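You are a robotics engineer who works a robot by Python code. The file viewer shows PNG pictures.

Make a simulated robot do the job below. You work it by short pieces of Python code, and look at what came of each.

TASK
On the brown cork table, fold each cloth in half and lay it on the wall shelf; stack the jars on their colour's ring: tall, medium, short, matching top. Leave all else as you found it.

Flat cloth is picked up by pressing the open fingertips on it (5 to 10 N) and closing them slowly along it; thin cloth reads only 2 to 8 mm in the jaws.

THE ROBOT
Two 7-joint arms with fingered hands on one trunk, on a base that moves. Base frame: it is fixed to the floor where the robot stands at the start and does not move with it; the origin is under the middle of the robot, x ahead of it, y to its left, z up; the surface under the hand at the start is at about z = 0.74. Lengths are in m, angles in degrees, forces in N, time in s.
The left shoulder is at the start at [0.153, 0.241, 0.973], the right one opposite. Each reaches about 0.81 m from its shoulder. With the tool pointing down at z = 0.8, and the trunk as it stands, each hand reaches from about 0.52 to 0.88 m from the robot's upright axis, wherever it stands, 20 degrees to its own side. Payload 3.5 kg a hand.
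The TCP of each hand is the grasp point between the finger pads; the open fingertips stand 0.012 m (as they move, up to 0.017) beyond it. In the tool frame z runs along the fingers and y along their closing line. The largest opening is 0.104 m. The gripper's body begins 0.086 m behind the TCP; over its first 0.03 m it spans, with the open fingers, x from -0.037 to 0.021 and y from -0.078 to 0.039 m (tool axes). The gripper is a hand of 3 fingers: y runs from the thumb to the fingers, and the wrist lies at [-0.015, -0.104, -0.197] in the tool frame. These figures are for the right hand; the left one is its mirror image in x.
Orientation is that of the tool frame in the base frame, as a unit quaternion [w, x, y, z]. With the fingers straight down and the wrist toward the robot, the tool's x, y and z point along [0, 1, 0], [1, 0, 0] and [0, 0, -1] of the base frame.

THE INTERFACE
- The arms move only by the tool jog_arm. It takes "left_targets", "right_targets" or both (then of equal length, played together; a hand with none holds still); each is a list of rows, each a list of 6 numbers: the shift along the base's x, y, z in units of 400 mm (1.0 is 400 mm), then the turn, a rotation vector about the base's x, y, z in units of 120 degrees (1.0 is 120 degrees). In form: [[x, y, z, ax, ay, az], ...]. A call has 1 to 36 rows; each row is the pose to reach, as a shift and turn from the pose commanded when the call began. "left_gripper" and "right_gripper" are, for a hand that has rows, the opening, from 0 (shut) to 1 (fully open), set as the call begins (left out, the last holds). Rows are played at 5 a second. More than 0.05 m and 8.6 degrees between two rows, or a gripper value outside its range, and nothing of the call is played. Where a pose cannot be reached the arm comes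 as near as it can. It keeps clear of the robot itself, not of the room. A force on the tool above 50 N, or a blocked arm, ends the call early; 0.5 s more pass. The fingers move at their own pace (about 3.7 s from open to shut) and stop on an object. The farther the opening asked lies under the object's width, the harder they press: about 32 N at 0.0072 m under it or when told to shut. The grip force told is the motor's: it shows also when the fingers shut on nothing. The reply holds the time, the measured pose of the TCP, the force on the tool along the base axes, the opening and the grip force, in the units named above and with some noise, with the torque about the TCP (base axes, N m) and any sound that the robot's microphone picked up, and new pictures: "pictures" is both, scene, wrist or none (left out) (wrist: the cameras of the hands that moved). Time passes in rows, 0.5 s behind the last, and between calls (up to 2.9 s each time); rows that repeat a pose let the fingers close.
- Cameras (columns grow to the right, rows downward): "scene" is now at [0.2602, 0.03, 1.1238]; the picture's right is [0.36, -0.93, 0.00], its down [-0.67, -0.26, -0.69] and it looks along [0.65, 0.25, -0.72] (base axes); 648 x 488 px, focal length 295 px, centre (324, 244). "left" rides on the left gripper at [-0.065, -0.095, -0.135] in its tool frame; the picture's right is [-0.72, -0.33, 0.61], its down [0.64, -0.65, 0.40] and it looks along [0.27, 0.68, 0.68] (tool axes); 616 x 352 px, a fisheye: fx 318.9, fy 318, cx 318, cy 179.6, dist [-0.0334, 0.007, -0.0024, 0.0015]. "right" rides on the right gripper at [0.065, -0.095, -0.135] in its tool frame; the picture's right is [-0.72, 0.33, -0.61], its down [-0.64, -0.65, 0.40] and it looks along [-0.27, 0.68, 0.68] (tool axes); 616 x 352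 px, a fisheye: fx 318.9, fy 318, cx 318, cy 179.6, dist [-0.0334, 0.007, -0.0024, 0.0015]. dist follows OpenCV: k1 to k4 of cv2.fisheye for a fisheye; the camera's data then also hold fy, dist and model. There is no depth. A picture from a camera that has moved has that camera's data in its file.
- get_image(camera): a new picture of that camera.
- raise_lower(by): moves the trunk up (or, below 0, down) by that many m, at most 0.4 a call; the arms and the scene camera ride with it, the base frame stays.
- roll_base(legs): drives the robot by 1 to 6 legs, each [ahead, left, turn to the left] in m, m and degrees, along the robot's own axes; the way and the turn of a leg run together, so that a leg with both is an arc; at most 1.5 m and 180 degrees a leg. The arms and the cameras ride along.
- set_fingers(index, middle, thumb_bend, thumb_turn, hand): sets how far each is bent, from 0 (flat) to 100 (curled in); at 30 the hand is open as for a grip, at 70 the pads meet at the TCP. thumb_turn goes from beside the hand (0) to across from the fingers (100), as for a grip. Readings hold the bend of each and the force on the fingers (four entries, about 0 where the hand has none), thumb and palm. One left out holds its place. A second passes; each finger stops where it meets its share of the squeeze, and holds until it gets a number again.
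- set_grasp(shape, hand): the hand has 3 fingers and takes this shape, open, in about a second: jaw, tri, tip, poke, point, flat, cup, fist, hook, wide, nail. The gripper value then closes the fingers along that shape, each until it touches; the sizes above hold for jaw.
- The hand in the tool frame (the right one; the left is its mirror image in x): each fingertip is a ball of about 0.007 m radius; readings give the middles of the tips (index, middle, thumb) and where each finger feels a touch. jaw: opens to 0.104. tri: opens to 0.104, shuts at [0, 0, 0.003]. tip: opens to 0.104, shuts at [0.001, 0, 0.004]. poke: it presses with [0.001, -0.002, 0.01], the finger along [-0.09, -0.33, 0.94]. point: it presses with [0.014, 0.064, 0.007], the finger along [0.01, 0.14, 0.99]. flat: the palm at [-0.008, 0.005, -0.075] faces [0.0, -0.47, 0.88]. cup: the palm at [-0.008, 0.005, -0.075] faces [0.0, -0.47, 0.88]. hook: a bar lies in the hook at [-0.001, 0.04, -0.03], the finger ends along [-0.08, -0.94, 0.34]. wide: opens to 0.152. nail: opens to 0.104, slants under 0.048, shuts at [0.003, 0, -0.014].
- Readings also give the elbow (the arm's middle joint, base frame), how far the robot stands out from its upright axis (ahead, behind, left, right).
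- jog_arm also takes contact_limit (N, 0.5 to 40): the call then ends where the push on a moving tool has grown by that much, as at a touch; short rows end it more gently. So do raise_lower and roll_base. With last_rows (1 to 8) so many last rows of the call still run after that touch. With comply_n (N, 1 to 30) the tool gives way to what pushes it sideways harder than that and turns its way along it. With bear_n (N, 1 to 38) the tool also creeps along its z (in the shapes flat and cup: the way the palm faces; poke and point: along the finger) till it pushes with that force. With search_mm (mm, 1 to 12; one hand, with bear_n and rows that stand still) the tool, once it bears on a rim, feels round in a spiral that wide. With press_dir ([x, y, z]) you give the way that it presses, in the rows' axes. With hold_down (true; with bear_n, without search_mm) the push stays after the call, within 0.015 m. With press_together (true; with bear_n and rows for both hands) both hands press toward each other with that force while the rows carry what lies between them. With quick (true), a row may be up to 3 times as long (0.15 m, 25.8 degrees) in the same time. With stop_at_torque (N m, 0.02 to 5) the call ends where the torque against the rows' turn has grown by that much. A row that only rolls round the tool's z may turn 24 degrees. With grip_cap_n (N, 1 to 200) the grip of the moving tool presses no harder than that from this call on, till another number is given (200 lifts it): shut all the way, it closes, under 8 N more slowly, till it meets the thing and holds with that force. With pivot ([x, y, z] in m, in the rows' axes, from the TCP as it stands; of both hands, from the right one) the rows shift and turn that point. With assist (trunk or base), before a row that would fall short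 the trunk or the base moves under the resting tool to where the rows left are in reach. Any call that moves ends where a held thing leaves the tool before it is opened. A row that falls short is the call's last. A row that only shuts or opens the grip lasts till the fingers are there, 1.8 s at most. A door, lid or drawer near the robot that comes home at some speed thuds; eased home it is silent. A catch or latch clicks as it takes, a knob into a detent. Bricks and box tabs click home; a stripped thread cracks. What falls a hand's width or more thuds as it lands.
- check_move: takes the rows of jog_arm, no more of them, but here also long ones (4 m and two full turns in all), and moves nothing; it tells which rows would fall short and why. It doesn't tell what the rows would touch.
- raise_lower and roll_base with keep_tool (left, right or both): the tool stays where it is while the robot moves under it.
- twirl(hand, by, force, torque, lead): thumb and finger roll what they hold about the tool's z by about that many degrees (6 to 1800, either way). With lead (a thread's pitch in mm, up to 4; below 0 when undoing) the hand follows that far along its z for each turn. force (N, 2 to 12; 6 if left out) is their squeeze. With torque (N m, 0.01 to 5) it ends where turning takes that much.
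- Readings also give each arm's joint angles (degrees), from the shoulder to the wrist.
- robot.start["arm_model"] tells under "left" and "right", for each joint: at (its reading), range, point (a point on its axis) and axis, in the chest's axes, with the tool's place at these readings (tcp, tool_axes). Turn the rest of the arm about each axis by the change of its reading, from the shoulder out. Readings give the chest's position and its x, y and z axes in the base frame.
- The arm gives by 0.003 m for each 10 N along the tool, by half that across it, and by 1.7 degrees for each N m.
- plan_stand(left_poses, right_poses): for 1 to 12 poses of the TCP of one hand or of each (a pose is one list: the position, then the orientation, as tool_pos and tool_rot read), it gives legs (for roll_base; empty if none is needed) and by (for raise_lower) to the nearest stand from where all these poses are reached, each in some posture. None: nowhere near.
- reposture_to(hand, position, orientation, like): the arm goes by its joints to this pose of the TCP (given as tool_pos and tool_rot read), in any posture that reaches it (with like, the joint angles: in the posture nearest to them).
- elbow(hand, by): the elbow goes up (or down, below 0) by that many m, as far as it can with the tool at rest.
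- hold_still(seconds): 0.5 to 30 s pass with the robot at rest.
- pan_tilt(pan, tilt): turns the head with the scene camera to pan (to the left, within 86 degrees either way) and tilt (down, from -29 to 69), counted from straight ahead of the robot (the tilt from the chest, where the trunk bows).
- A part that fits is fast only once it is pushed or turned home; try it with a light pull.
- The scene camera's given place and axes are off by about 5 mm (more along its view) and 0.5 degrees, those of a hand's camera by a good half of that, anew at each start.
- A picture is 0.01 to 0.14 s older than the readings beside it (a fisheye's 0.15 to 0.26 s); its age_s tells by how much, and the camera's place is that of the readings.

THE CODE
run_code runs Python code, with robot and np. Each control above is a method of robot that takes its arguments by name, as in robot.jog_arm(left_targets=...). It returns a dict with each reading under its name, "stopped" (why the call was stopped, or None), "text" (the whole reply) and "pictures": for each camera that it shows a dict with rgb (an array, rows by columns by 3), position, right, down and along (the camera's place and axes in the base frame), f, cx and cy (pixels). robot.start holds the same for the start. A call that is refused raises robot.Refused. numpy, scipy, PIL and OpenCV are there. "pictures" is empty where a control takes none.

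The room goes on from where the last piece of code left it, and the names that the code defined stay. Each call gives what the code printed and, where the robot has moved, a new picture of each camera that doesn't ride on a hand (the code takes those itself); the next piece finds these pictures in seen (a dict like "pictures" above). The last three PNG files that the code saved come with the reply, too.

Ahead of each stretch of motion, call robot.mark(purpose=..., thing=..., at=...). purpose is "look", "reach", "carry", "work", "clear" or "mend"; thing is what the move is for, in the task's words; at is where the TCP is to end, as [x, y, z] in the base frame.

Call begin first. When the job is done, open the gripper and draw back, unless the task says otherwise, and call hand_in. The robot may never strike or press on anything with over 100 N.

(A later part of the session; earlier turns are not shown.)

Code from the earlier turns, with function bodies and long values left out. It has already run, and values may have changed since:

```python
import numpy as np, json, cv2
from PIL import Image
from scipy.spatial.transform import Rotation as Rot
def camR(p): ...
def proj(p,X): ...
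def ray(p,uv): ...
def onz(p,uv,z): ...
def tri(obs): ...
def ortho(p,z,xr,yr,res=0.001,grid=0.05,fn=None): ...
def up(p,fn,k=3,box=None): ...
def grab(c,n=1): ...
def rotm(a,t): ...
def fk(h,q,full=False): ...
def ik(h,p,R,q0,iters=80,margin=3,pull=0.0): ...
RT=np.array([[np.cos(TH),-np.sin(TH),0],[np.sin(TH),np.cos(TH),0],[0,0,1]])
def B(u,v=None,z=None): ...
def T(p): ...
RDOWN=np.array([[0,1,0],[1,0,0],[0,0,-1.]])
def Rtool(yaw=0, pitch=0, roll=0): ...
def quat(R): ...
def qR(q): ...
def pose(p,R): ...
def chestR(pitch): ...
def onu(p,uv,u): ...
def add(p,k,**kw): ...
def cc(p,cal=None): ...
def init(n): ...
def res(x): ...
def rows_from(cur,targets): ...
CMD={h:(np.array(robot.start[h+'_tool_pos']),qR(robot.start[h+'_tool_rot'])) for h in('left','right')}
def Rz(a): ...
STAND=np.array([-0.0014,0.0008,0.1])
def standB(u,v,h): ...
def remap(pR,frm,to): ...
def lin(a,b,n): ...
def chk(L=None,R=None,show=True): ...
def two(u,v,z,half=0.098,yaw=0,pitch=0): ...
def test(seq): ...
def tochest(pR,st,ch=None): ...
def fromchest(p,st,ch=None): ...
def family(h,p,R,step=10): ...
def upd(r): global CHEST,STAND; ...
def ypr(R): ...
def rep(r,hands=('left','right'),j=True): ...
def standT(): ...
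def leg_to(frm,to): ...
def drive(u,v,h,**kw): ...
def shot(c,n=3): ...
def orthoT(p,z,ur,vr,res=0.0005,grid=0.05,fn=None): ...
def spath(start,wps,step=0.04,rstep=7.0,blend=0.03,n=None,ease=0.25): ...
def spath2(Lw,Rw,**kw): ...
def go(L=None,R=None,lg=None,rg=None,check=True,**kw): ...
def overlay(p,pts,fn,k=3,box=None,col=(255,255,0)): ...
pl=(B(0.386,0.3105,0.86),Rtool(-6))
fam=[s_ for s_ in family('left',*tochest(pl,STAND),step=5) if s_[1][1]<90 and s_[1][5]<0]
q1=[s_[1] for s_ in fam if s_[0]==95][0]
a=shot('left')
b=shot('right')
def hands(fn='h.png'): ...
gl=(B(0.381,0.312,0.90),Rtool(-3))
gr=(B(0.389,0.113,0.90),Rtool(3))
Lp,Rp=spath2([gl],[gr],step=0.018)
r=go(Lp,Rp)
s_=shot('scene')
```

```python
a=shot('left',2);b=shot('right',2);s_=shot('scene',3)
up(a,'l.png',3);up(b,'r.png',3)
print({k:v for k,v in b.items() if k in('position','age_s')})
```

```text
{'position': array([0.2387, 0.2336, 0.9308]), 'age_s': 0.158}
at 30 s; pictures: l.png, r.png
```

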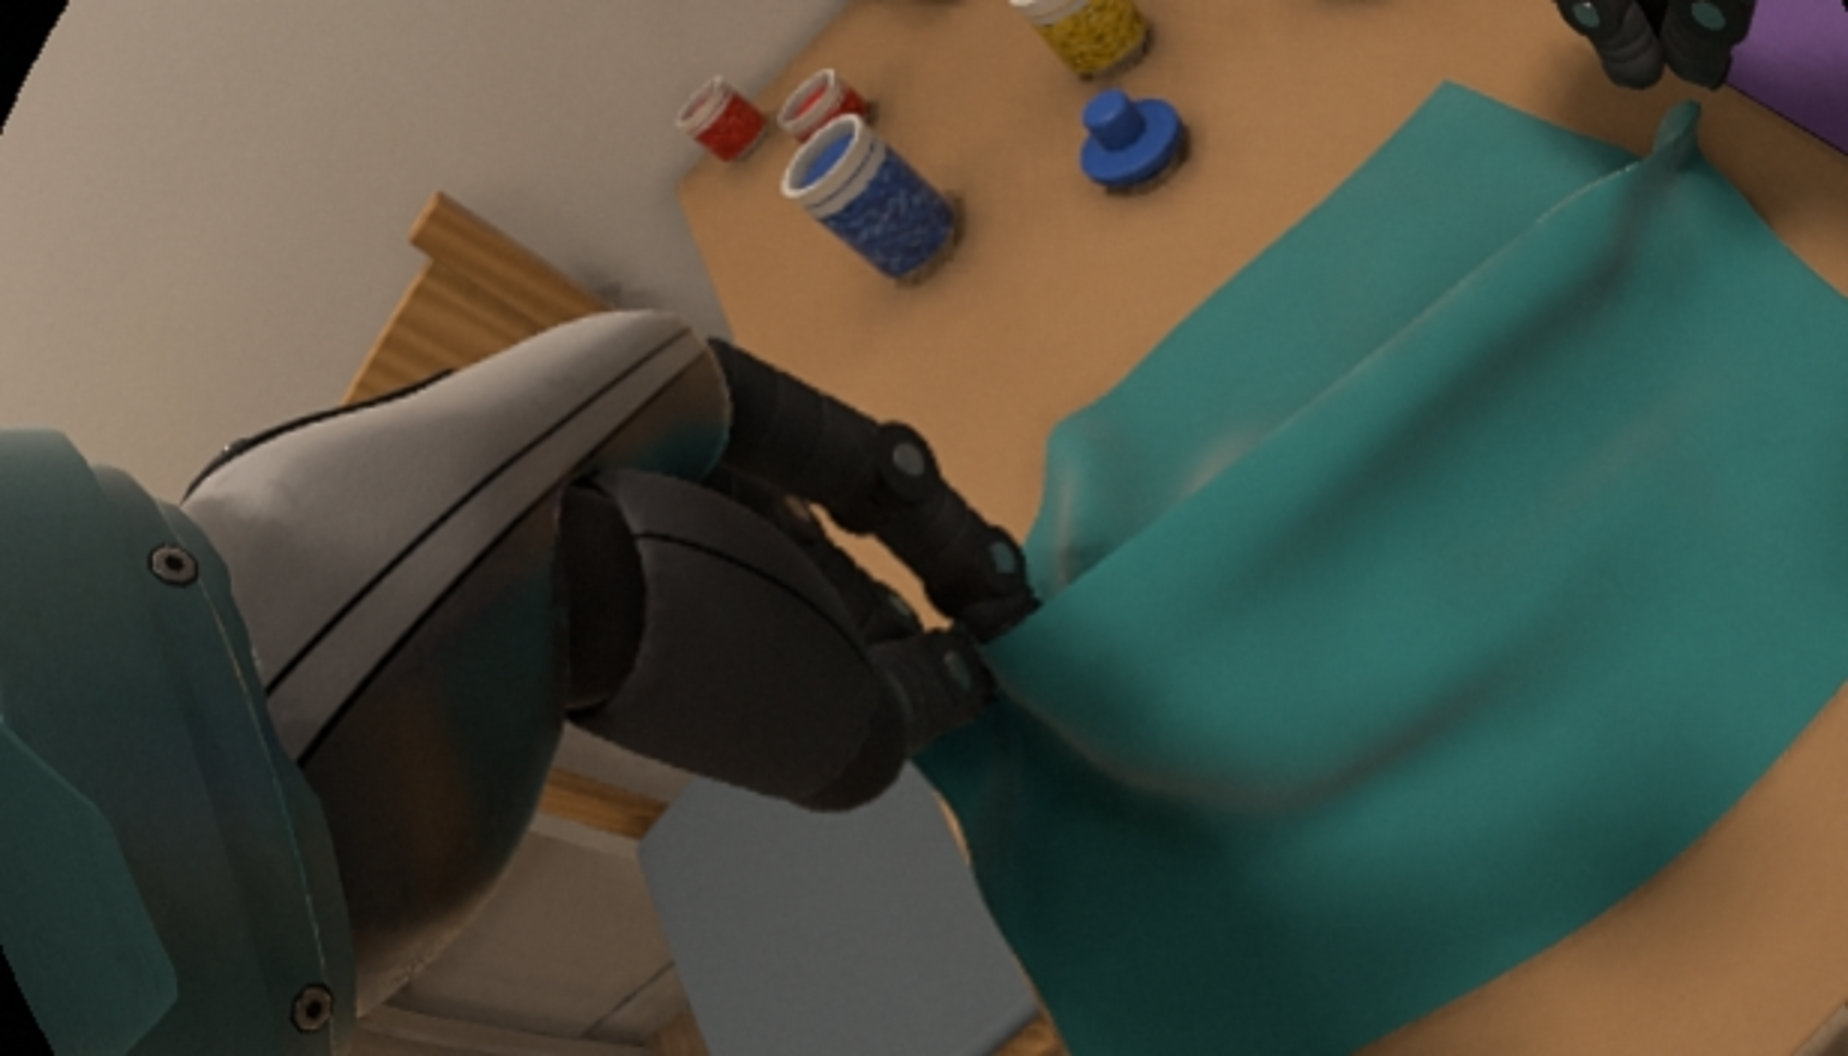

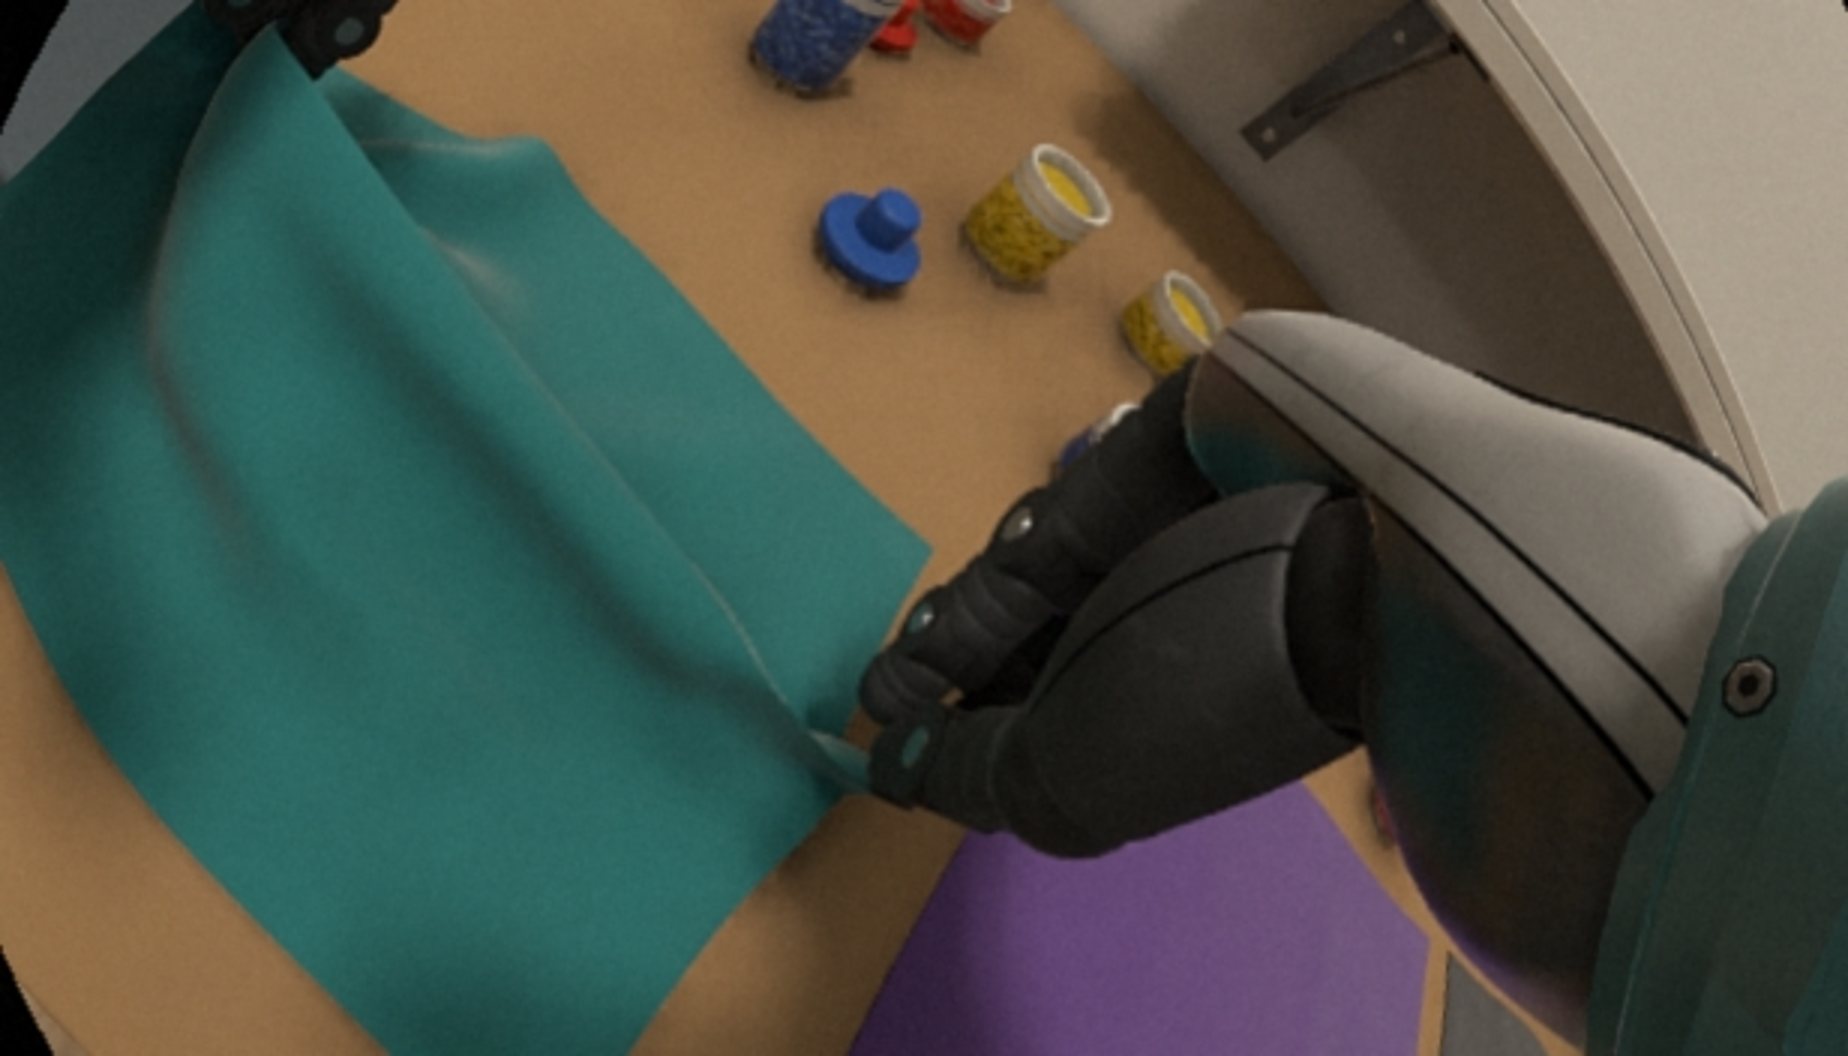

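```python
ca,cb,cs=cc(a),cc(b),cc(s_)
def tr(*o):
    X,e=tri([(p,np.array(uv,float)) for p,uv in o]); print(np.round(T(X),4),e); return X
A3=lambda x,y:np.array([x,y])/3
SC=lambda x,y:np.array([x,y])/5+150
print('ridge end');tr((ca,A3(1690,102)),(cs,SC(1140,842)),(cb,np.array([583,536])/2))
print('far right');tr((ca,A3(1447,80)),(cb,A3(932,548)))
print('kink');tr((ca,A3(1055,428)),(cb,A3(540,139)),(cs,SC(655,642)))
print('NR',T(onz(cs,SC(1122,1232),0.741)),'NL',T(onz(cs,SC(243,1078),0.741)),T(onz(cs,SC(243,1078),0.76)))
# ridge crest: intersect rays of the right camera with the crest seen by the left one
cl=np.array([(1040,604),(1200,482),(1400,335),(1540,220),(1650,160),(1690,102)])/3
cl=np.concatenate([np.linspace(cl[i],cl[i+1],40) for i in range(5)])
for uv in [(420,225),(560,410),(700,575),(760,665),(810,732)]:
    best=min(((np.abs(np.array(tri([(cb,A3(*uv)),(ca,c)])[1])).sum(),i) for i,c in enumerate(cl)))
    print(uv,end=' ');tr((cb,A3(*uv)),(ca,cl[best[1]]))
ne=np.array([(243,1078),(400,1095),(560,1135),(720,1165),(900,1188),(1122,1232)])/5+150
ne=np.concatenate([np.linspace(ne[i],ne[i+1],40) for i in range(5)])
for cam,uv in [(cb,(0,570)),(cb,(150,820)),(cb,(385,1054)),(ca,(1355,1054)),(ca,(1650,880)),(ca,(1846,685))]:
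    best=min(((np.abs(np.array(tri([(cam,A3(*uv)),(cs,c)])[1])).sum(),i) for i,c in enumerate(ne)))
    print('near edge',uv,end=' ');tr((cam,A3(*uv)),(cs,ne[best[1]]))
```

```text
ridge end
[0.3843 0.1034 0.7647] [array([3.9, 1.9]), array([ 1. , -0.5]), array([-0.9, -5.2])]
far right
[0.4768 0.1113 0.7364] [array([0.1, 0.1]), array([ 0.1, -0.1])]
kink
[0.4699 0.2747 0.7516] [array([1.8, 0. ]), array([0.4, 0.3]), array([-0.8, -0.6])]
NR [0.2769 0.114  0.741 ] NL [0.3016 0.3616 0.741 ] [0.2922 0.3523 0.76  ]
(420, 225) [0.3825 0.2426 0.8009] [array([ 0., -0.]), array([0., 0.])]
(560, 410) [0.3844 0.2009 0.7894] [array([ 0., -0.]), array([0., 0.])]
(700, 575) [0.3888 0.1608 0.7755] [array([-0.,  0.]), array([-0., -0.])]
(760, 665) [0.3875 0.1392 0.7681] [array([ 0.1, -0.1]), array([0.1, 0.1])]
(810, 732) [0.3926 0.1181 0.7533] [array([ 0.4, -0.5]), array([0.5, 0.5])]
near edge (0, 570) [0.2913 0.2694 0.7431] [array([0.1, 0.3]), array([-0.1, -0.1])]
near edge (150, 820) [0.2838 0.211  0.7461] [array([-0.2, -0.4]), array([0.2, 0.1])]
near edge (385, 1054) [0.2808 0.1513 0.7427] [array([-0.2, -0.1]), array([ 0.1, -0. ])]
near edge (1355, 1054) [0.2986 0.3054 0.7401] [array([-0.2,  0.2]), array([ 0.1, -0. ])]
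near edge (1650, 880) [0.288  0.2402 0.7426] [array([ 0.1, -0.2]), array([-0.1,  0. ])]
near edge (1846, 685) [0.2849 0.1854 0.7404] [array([ 0. , -0.2]), array([-0.1,  0.1])]
at 30 s; pictures: none, as the robot has not moved
```

```python
tgt=B(0.386,0.133,0.7555)
robot.mark(purpose='mend',thing='teal cloth',at=[float(x) for x in tgt])
Rp=spath(CMD['right'],[(B(0.386,0.133,0.793),Rtool(7)),(tgt,Rtool(7))],n=11,blend=0.012)
r=go(R=Rp,rg=0.42); rep(r,['right'])
b=shot('right',1); a=shot('left',1)
r=go(R=[CMD['right']]*1,rg=0.015,grip_cap_n=10); rep(r)
a2=shot('left',1);b2=shot('right',1)
Image.fromarray(np.hstack([np.vstack([a['rgb'],b['rgb']]),np.vstack([a2['rgb'],b2['rgb']])])).resize((1848,1056),Image.BICUBIC).save('h.png')
```

```text
t 32.9 stopped: None
  right T [0.3862 0.1328 0.7552] ypr [ 7.1 -0.  -0.2] F [0.1, 0.0, 0.0] M [0.01, 0.03, 0.04] w 0.0439 gf 0.1 ff [0.1, 0.0, 0.0, 0.1, 0.0, 0.0]
     tips [[0.0059, 0.0291, 0.004], [-0.0112, 0.0291, 0.0038], [-0.0005, -0.0302, 0.0029]] q [121.5, 21.5, -103.7, 117.4, -124.5, 78.2, -84.1]
  > right joints allow a turn about the tool's z of : [300.0, -60.0]
t 35.3 stopped: None
  left T [0.3842 0.3115 0.7943] ypr [-3.1 -0.2  0. ] F [0.3, -0.7, -0.2] M [0.07, 0.04, 0.02] w 0.0054 gf 32.1 ff [0.0, 0.0, 0.1, 0.1, 0.0, 0.0]
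     tips [[-0.0137, 0.0065, 0.001], [0.0112, 0.0125, 0.004], [0.001, 0.0082, -0.0032]] q [112.6, 48.0, -86.4, 129.4, 56.9, -85.4, 79.0]
  right T [0.3861 0.1329 0.7557] ypr [ 7.1 -0.  -0.2] F [0.0, 0.0, 0.5] M [0.01, 0.03, 0.03] w 0.0 gf 10.2 ff [0.0, 0.0, 0.0, 0.1, 0.0, 0.0]
     tips [[0.0071, 0.0032, 0.0046], [-0.0115, 0.0019, 0.0039], [0.0006, -0.0091, 0.0039]] q [121.6, 21.5, -103.6, 117.4, -124.5, 78.2, -84.2]
  > left_mean force : [0.28, -0.34, -0.24]
  > right_mean force : [0.05, -0.12, 0.21]
  > right joints allow a turn about the tool's z of : [300.0, -60.0]
at 35 s; pictures: scene, h.png
```

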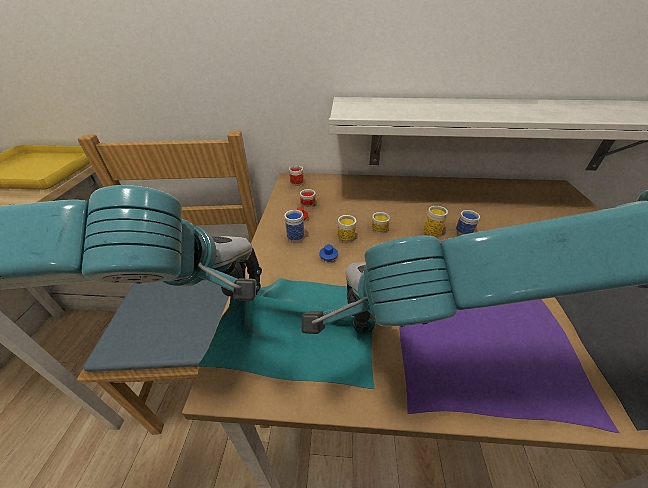

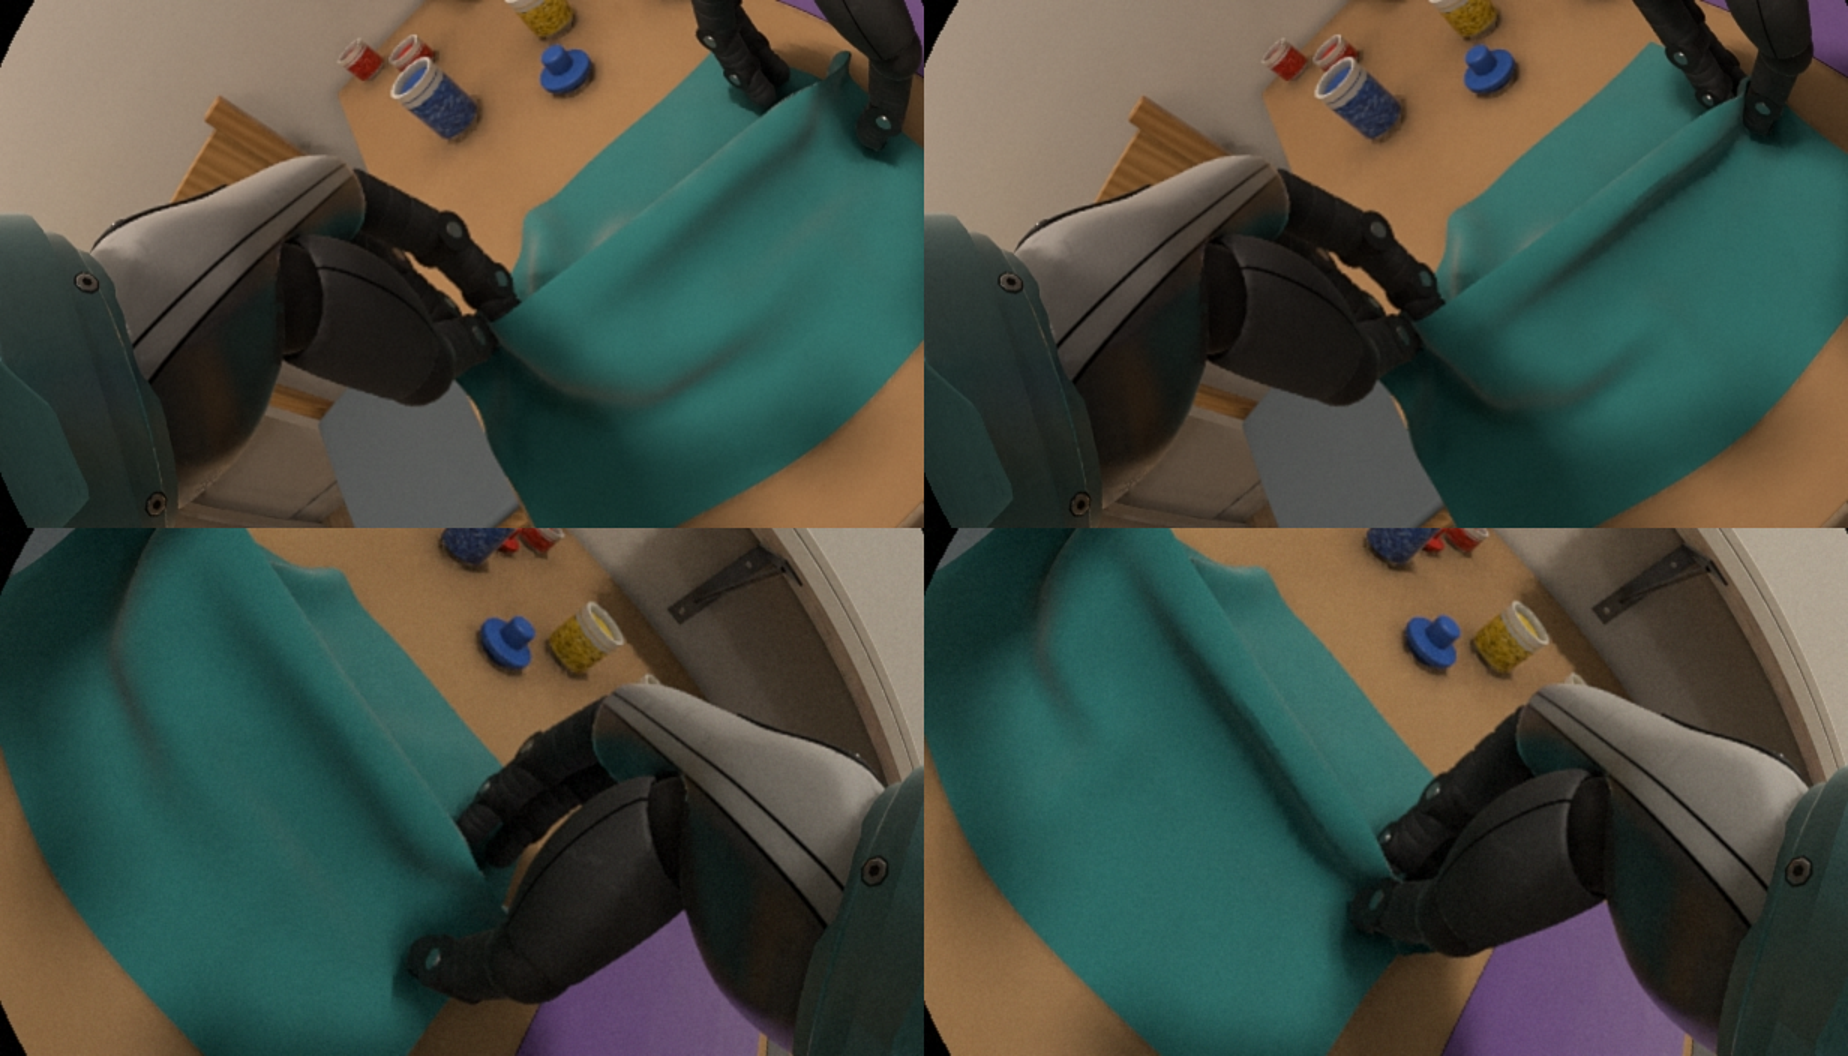

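```python
robot.mark(purpose='work',thing='teal cloth',at=[float(x) for x in B(0.385,0.222,0.90)])
gl=(B(0.382,0.3115,0.90),Rtool(-3)); gr=(B(0.392,0.131,0.90),Rtool(7))
Lp,Rp=spath2([gl],[gr],step=0.016)
r=go(Lp,Rp,grip_cap_n=10); rep(r)
a,b=hands(); s_=shot('scene'); up(s_,'a.png',5,(150,100,500,400))
```

```text
t 38.1 stopped: None
  left T [0.3817 0.3116 0.9003] ypr [-3.  -0.2  0. ] F [0.3, -0.1, -0.7] M [0.0, 0.0, -0.02] w 0.0036 gf 10.2 ff [0.0, 0.1, 0.0, 0.1, 0.0, 0.0]
     tips [[-0.0062, 0.0076, 0.0023], [0.0116, 0.0159, 0.0057], [0.0048, 0.0069, -0.0033]] q [124.3, 45.9, -77.3, 124.2, 73.6, -93.2, 73.3]
  right T [0.3915 0.1315 0.8995] ypr [ 7.1 -0.  -0.2] F [-0.4, 0.0, -1.5] M [0.05, -0.13, -0.02] w 0.0 gf 9.7 ff [0.0, 0.0, 0.0, 0.1, 0.0, 0.0]
     tips [[0.0071, 0.0032, 0.0046], [-0.0125, 0.0002, 0.0036], [0.0006, -0.0091, 0.0039]] q [134.8, 22.8, -90.5, 111.2, -103.9, 85.1, -97.1]
  > left joints allow a turn about the tool's z of : [210.0, -140.0]
  > right joints allow a turn about the tool's z of : [130.0, -50.0]
at 38 s; pictures: scene, h.png, a.png
```

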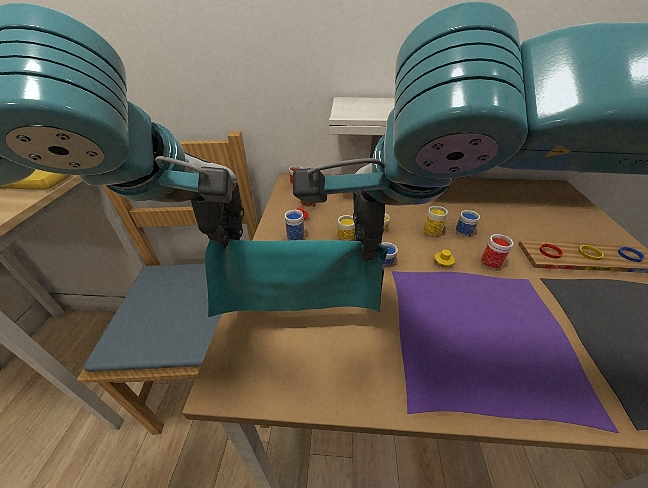

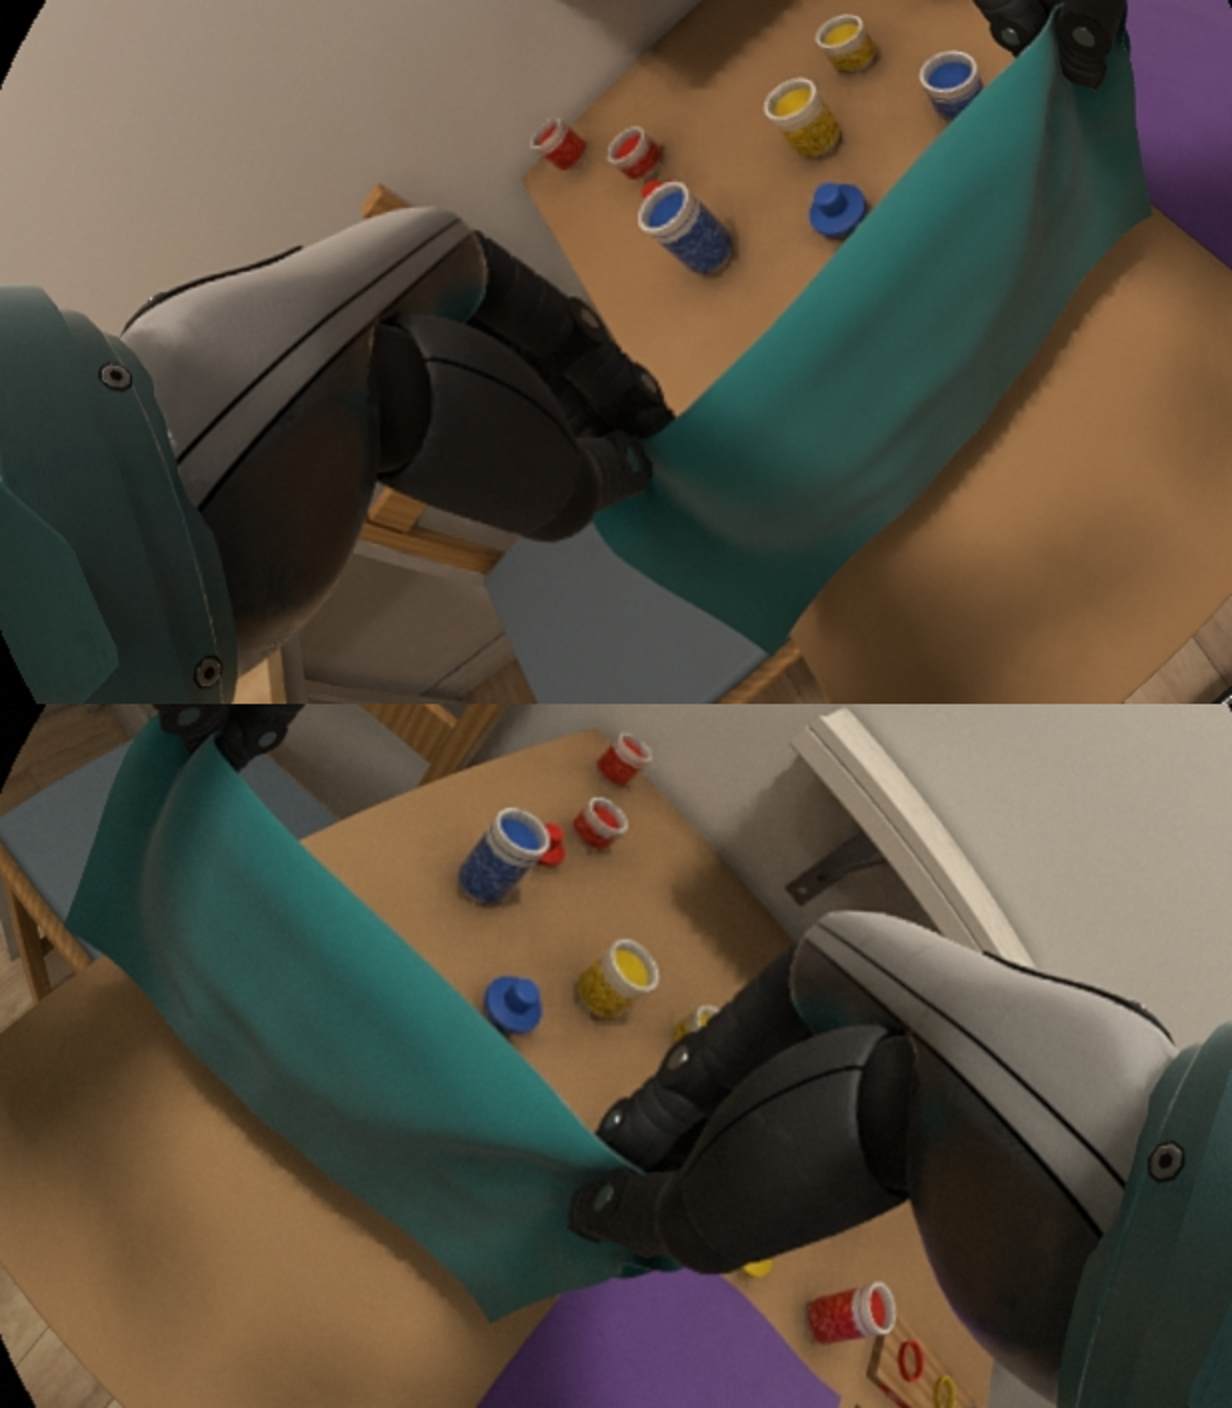

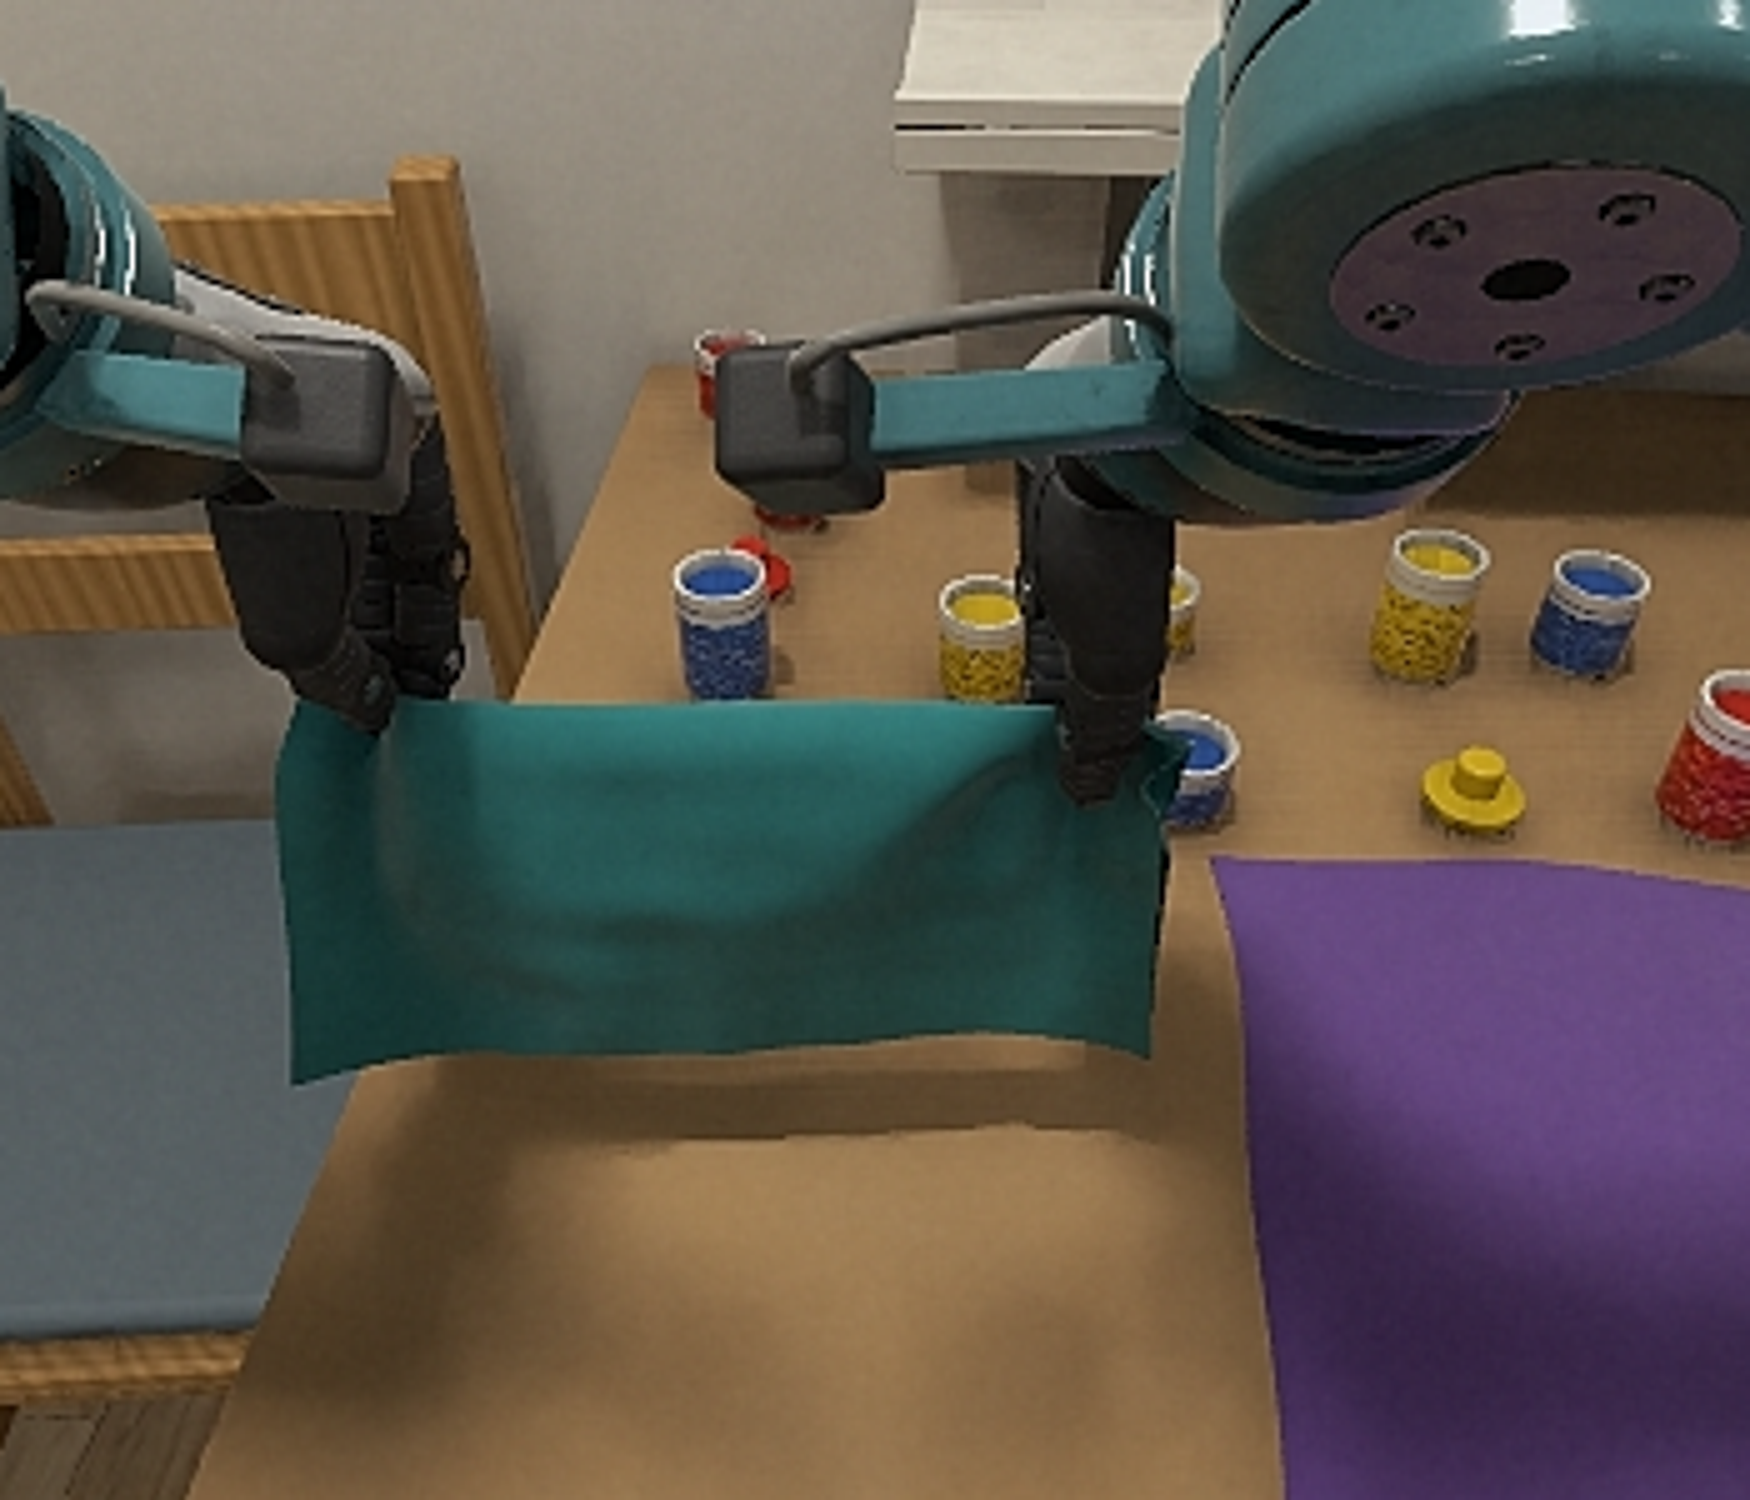

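```python
ca,cb,cs=cc(a),cc(b),cc(s_)
SC=lambda x,y:np.array([x,y])/5+np.array([150,100]); H=lambda x,y:np.array([x,y%704])/2
tr((cs,SC(294,1084)),(ca,H(770,652)),(cb,H(66,920)))
tr((cs,SC(1149,1058)),(ca,H(1152,214)),(cb,H(492,1322)))
ne=np.array([(294,1084),(430,1054),(700,1053),(1000,1033),(1149,1058)])/5+np.array([150,100])
ne=np.concatenate([np.linspace(ne[i],ne[i+1],60) for i in range(4)])
for cam,uv in [(cb,(185,1045)),(cb,(290,1150)),(cb,(410,1232)),(ca,(860,550)),(ca,(985,425)),(ca,(1080,283))]:
    best=min(((np.abs(np.array(tri([(cam,H(*uv)),(cs,c)])[1])).sum(),i) for i,c in enumerate(ne)))
    print('low edge',uv,end=' ');tr((cam,H(*uv)),(cs,ne[best[1]]))
cl=np.array([(675,418),(780,316),(900,180),(1050,20)])/2
cl=np.concatenate([np.linspace(cl[i],cl[i+1],60) for i in range(3)])
for uv in [(300,835),(420,962),(560,1096)]:
    best=min(((np.abs(np.array(tri([(cb,H(*uv)),(ca,c)])[1])).sum(),i) for i,c in enumerate(cl)))
    print('crest',uv,end=' ');tr((cb,H(*uv)),(ca,cl[best[1]]))
```

```text
[0.3519 0.3557 0.7887] [array([-1.3, -0.5]), array([1.6, 0. ]), array([0.9, 0.4])]
[0.3748 0.1049 0.793 ] [array([ 0.8, -0.1]), array([ 0.6, -0.5]), array([-1.7, -1.4])]
low edge (185, 1045) [0.362  0.2689 0.7966] [array([-0., -0.]), array([0., 0.])]
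low edge (290, 1150) [0.3664 0.209  0.7992] [array([-0.3, -0.3]), array([0.3, 0. ])]
low edge (410, 1232) [0.3811 0.1524 0.7917] [array([0.1, 0.1]), array([-0.1,  0. ])]
low edge (860, 550) [0.3648 0.3005 0.7899] [array([-0. ,  0.1]), array([ 0., -0.])]
low edge (985, 425) [0.3679 0.2293 0.7934] [array([ 0. , -0.1]), array([-0.,  0.])]
low edge (1080, 283) [0.3815 0.1552 0.7908] [array([0. , 0.1]), array([ 0., -0.])]
crest (300, 835) [0.3364 0.2209 0.9732] [array([ 0., -0.]), array([0., 0.])]
crest (420, 962) [0.3413 0.1978 0.9681] [array([ 0., -0.]), array([0., 0.])]
crest (560, 1096) [0.3657 0.1665 0.9403] [array([ 0., -0.]), array([0., 0.])]
at 38 s; pictures: none, as the robot has not moved
```

```python
def pair(u,v,z,pitch,dl,dr,yl,yr):
    Rp_=Rot.from_euler('y',-pitch,degrees=True).as_matrix()
    f=lambda d,y:(B(np.array([u,v,z])+Rp_@np.array(d)),RT@Rp_@Rz(y)@RDOWN)
    return f(dl,yl),f(dr,yr)
G=dict(dl=(-0.005,0.0903,0),dr=(0.005,-0.0903,0),yl=-3,yr=7)
st0=standT(); Bst=(0.025,0.055,0)
l,r_=pair(0.645+st0[0]-Bst[0],0.0545+st0[1]-Bst[1],1.045,15,**G)
robot.mark(purpose='carry',thing='teal cloth',at=[float(x) for x in B(0.855,0.0545,0.973)])
# check the whole way first, as seen from here
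SB=standB(*Bst)
seq=[(STAND,(l,r_),6)]+[(SB,pair(u,0.0545,z,p,**G),4) for u,z,p in((0.78,1.04,15),(0.825,1.01,15),(0.855,0.973,14),(0.868,0.985,14),(0.865,1.02,16))]
test(seq)
Lp,Rp=spath2([l],[r_],step=0.022,rstep=4)
r=go(Lp,Rp); rep(r)
if not r['stopped']:
    r=drive(*Bst); rep(r)
a,b=hands(); s_=shot('scene')
```

```text
right hand would fall short: row 22, 23, 24, 25, 26 (row 22: the arm is stretched; short by 0.004 m and 0.0 degrees; no clear posture reaches the last pose from here; it does with the base 0.1 m ahead and 0.0 to the left; it does with the tool turned by [5.0, -14.0, 0.0] degrees about the base axes; with assist the robot looks for a place from which the rows are in reach)
t 40.7 stopped: None
  left T [0.4466 0.2485 1.0439] ypr [-2.8 15.1  0.7] F [0.6, 0.4, 0.5] M [-0.04, 0.15, -0.04] w 0.0036 gf 10.2 ff [0.0, 0.0, 0.1, 0.0, 0.0, 0.0]
     tips [[-0.0062, 0.0076, 0.0023], [0.0116, 0.0159, 0.0057], [0.0048, 0.0069, -0.0033]] q [137.2, 28.9, -74.4, 102.8, 68.1, -95.0, 67.1]
  right T [0.4572 0.067  1.0468] ypr [ 6.7 14.7 -1.2] F [-0.4, -0.5, -0.5] M [0.1, -0.08, -0.03] w 0.0 gf 9.7 ff [0.1, 0.1, 0.0, 0.0, 0.0, 0.0]
     tips [[0.0071, 0.0032, 0.0046], [-0.0125, 0.0002, 0.0036], [0.0006, -0.0091, 0.0039]] q [145.2, 30.6, -85.2, 100.1, -104.8, 84.0, -116.1]
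  > left joints allow a turn about the tool's z of : [130.0, -110.0]
  > right joints allow a turn about the tool's z of : [110.0, -40.0]
stand [0.0293 0.058  0.    ] t 42.9 None
t 42.9 stopped: None
  left T [0.6398 0.1459 1.0431] ypr [-2.8 15.1  0.7] F [0.8, 0.6, 0.8] M [-0.05, 0.19, -0.08] w 0.0036 gf 9.7 ff [0.0, 0.1, 0.1, 0.0, 0.0, 0.1]
     tips [[-0.0062, 0.0076, 0.0023], [0.0116, 0.0159, 0.0057], [0.0048, 0.0069, -0.0033]] q [137.1, 28.8, -74.4, 102.8, 68.0, -95.0, 67.1]
  right T [ 0.65   -0.0349  1.046 ] ypr [ 6.6 14.6 -1.2] F [-0.3, -0.7, -0.3] M [0.1, -0.05, -0.01] w 0.0 gf 10.3 ff [0.0, 0.1, 0.0, 0.0, 0.0, 0.0]
     tips [[0.0071, 0.0032, 0.0046], [-0.0125, 0.0002, 0.0036], [0.0006, -0.0091, 0.0039]] q [145.1, 30.6, -85.3, 100.1, -104.8, 84.0, -116.0]
at 44 s; pictures: scene, h.png
```

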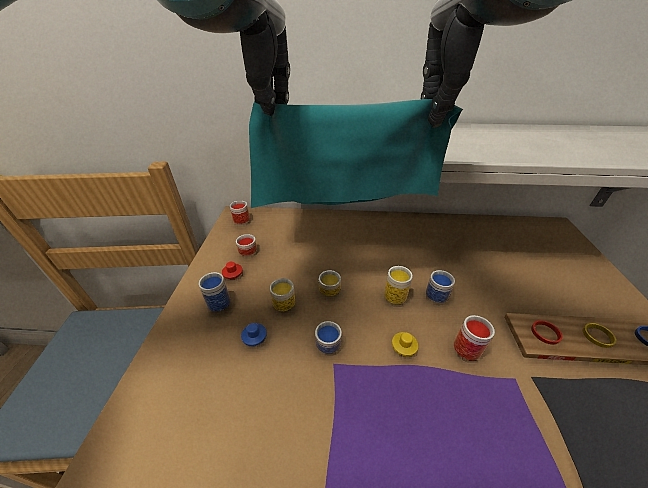

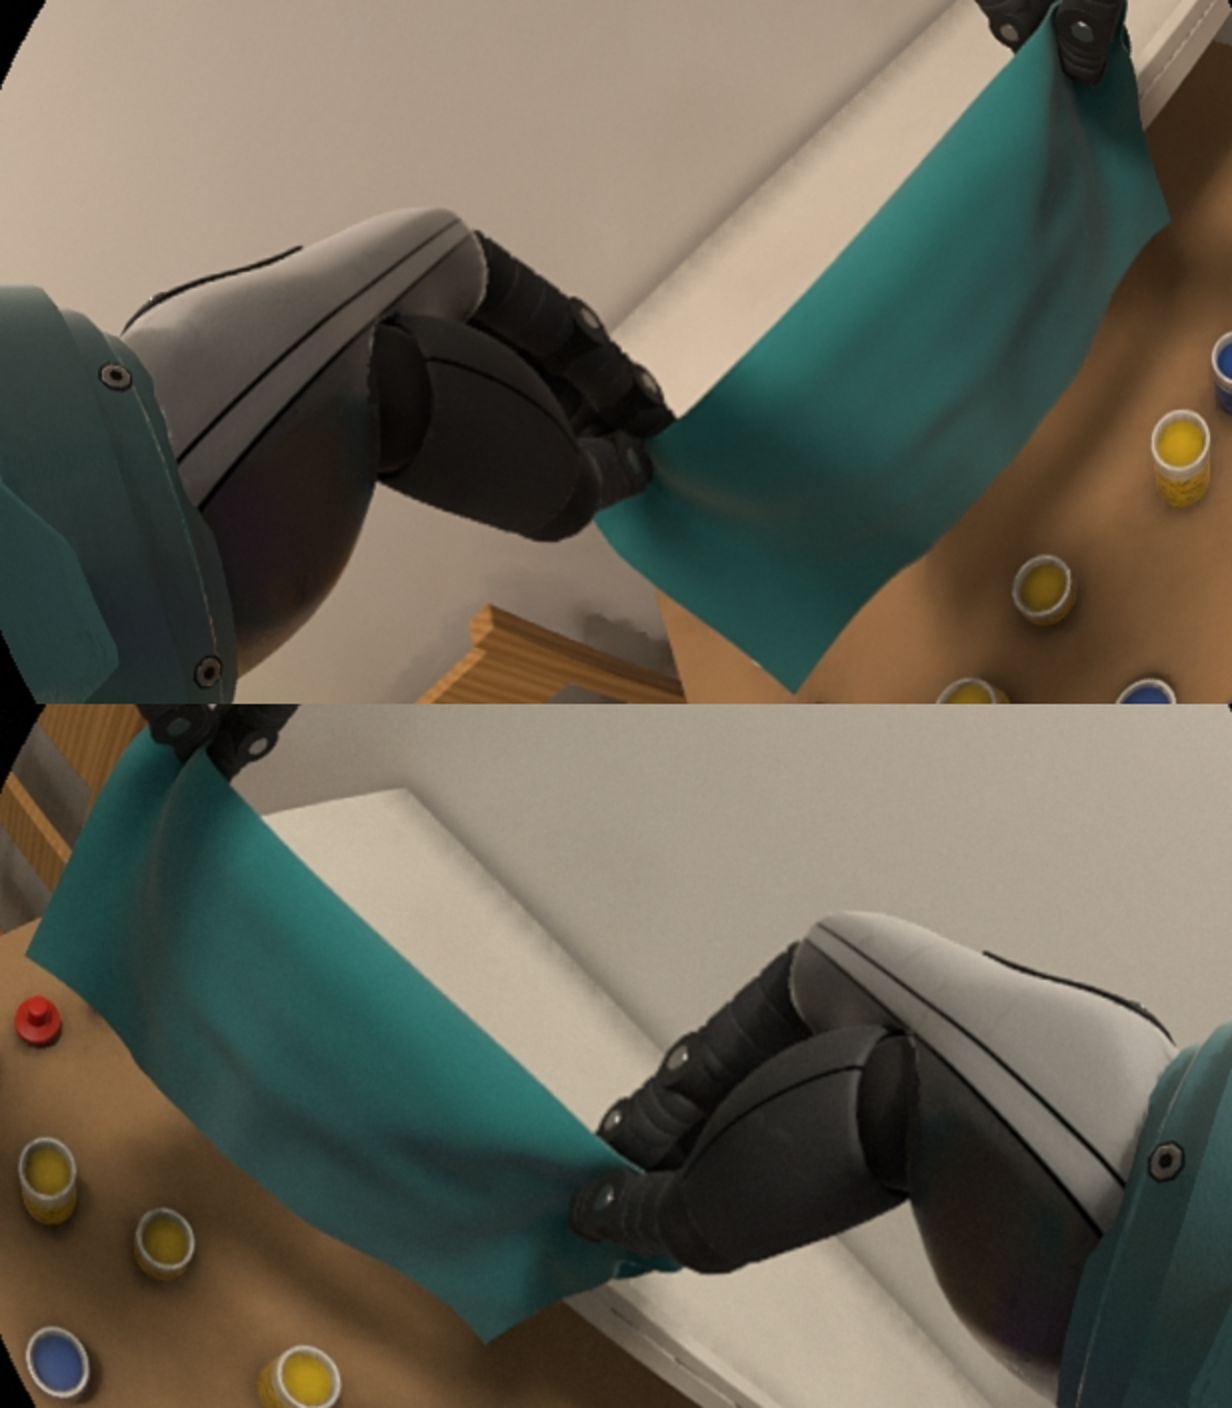

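```python
up(s_,'a.png',6,(220,70,500,230))
vc=0.0535
W=[pair(u,vc,z,p,**G) for u,z,p in((0.765,1.04,16),(0.818,1.008,16),(0.847,0.973,16))]
Lp,Rp=spath2([w[0] for w in W],[w[1] for w in W],step=0.014,blend=0.03)
print(len(Lp))
robot.mark(purpose='carry',thing='teal cloth',at=[float(x) for x in B(0.847,vc,0.973)])
r=go(Lp,Rp); rep(r)
a,b=hands(); s_=shot('scene'); up(s_,'b.png',6,(220,70,500,230))
```

```text
22
t 48.7 stopped: None
  left T [0.8423 0.1433 0.9723] ypr [-2.8 16.3  1. ] F [0.9, 0.5, 1.2] M [-0.06, 0.26, -0.04] w 0.0036 gf 9.9 ff [0.0, 0.0, 0.0, 0.0, 0.0, 0.0]
     tips [[-0.0062, 0.0076, 0.0023], [0.0116, 0.0159, 0.0057], [0.0048, 0.0069, -0.0033]] q [125.1, 10.4, -79.2, 51.9, 57.6, -67.2, 41.2]
  right T [ 0.8518 -0.0368  0.9747] ypr [ 6.7 16.1 -1.9] F [-0.5, -0.4, 0.0] M [0.06, -0.06, -0.01] w 0.0 gf 9.7 ff [0.1, 0.0, 0.0, 0.0, 0.0, 0.0]
     tips [[0.0071, 0.0032, 0.0046], [-0.0125, 0.0002, 0.0036], [0.0006, -0.0091, 0.0039]] q [129.3, 10.0, -89.2, 47.0, -110.4, 60.0, -144.6]
  > left joints allow a turn about the tool's z of : [40.0, -40.0]
  > right joints allow a turn about the tool's z of : [40.0, -10.0]
at 49 s; pictures: scene, a.png, h.png, b.png
```

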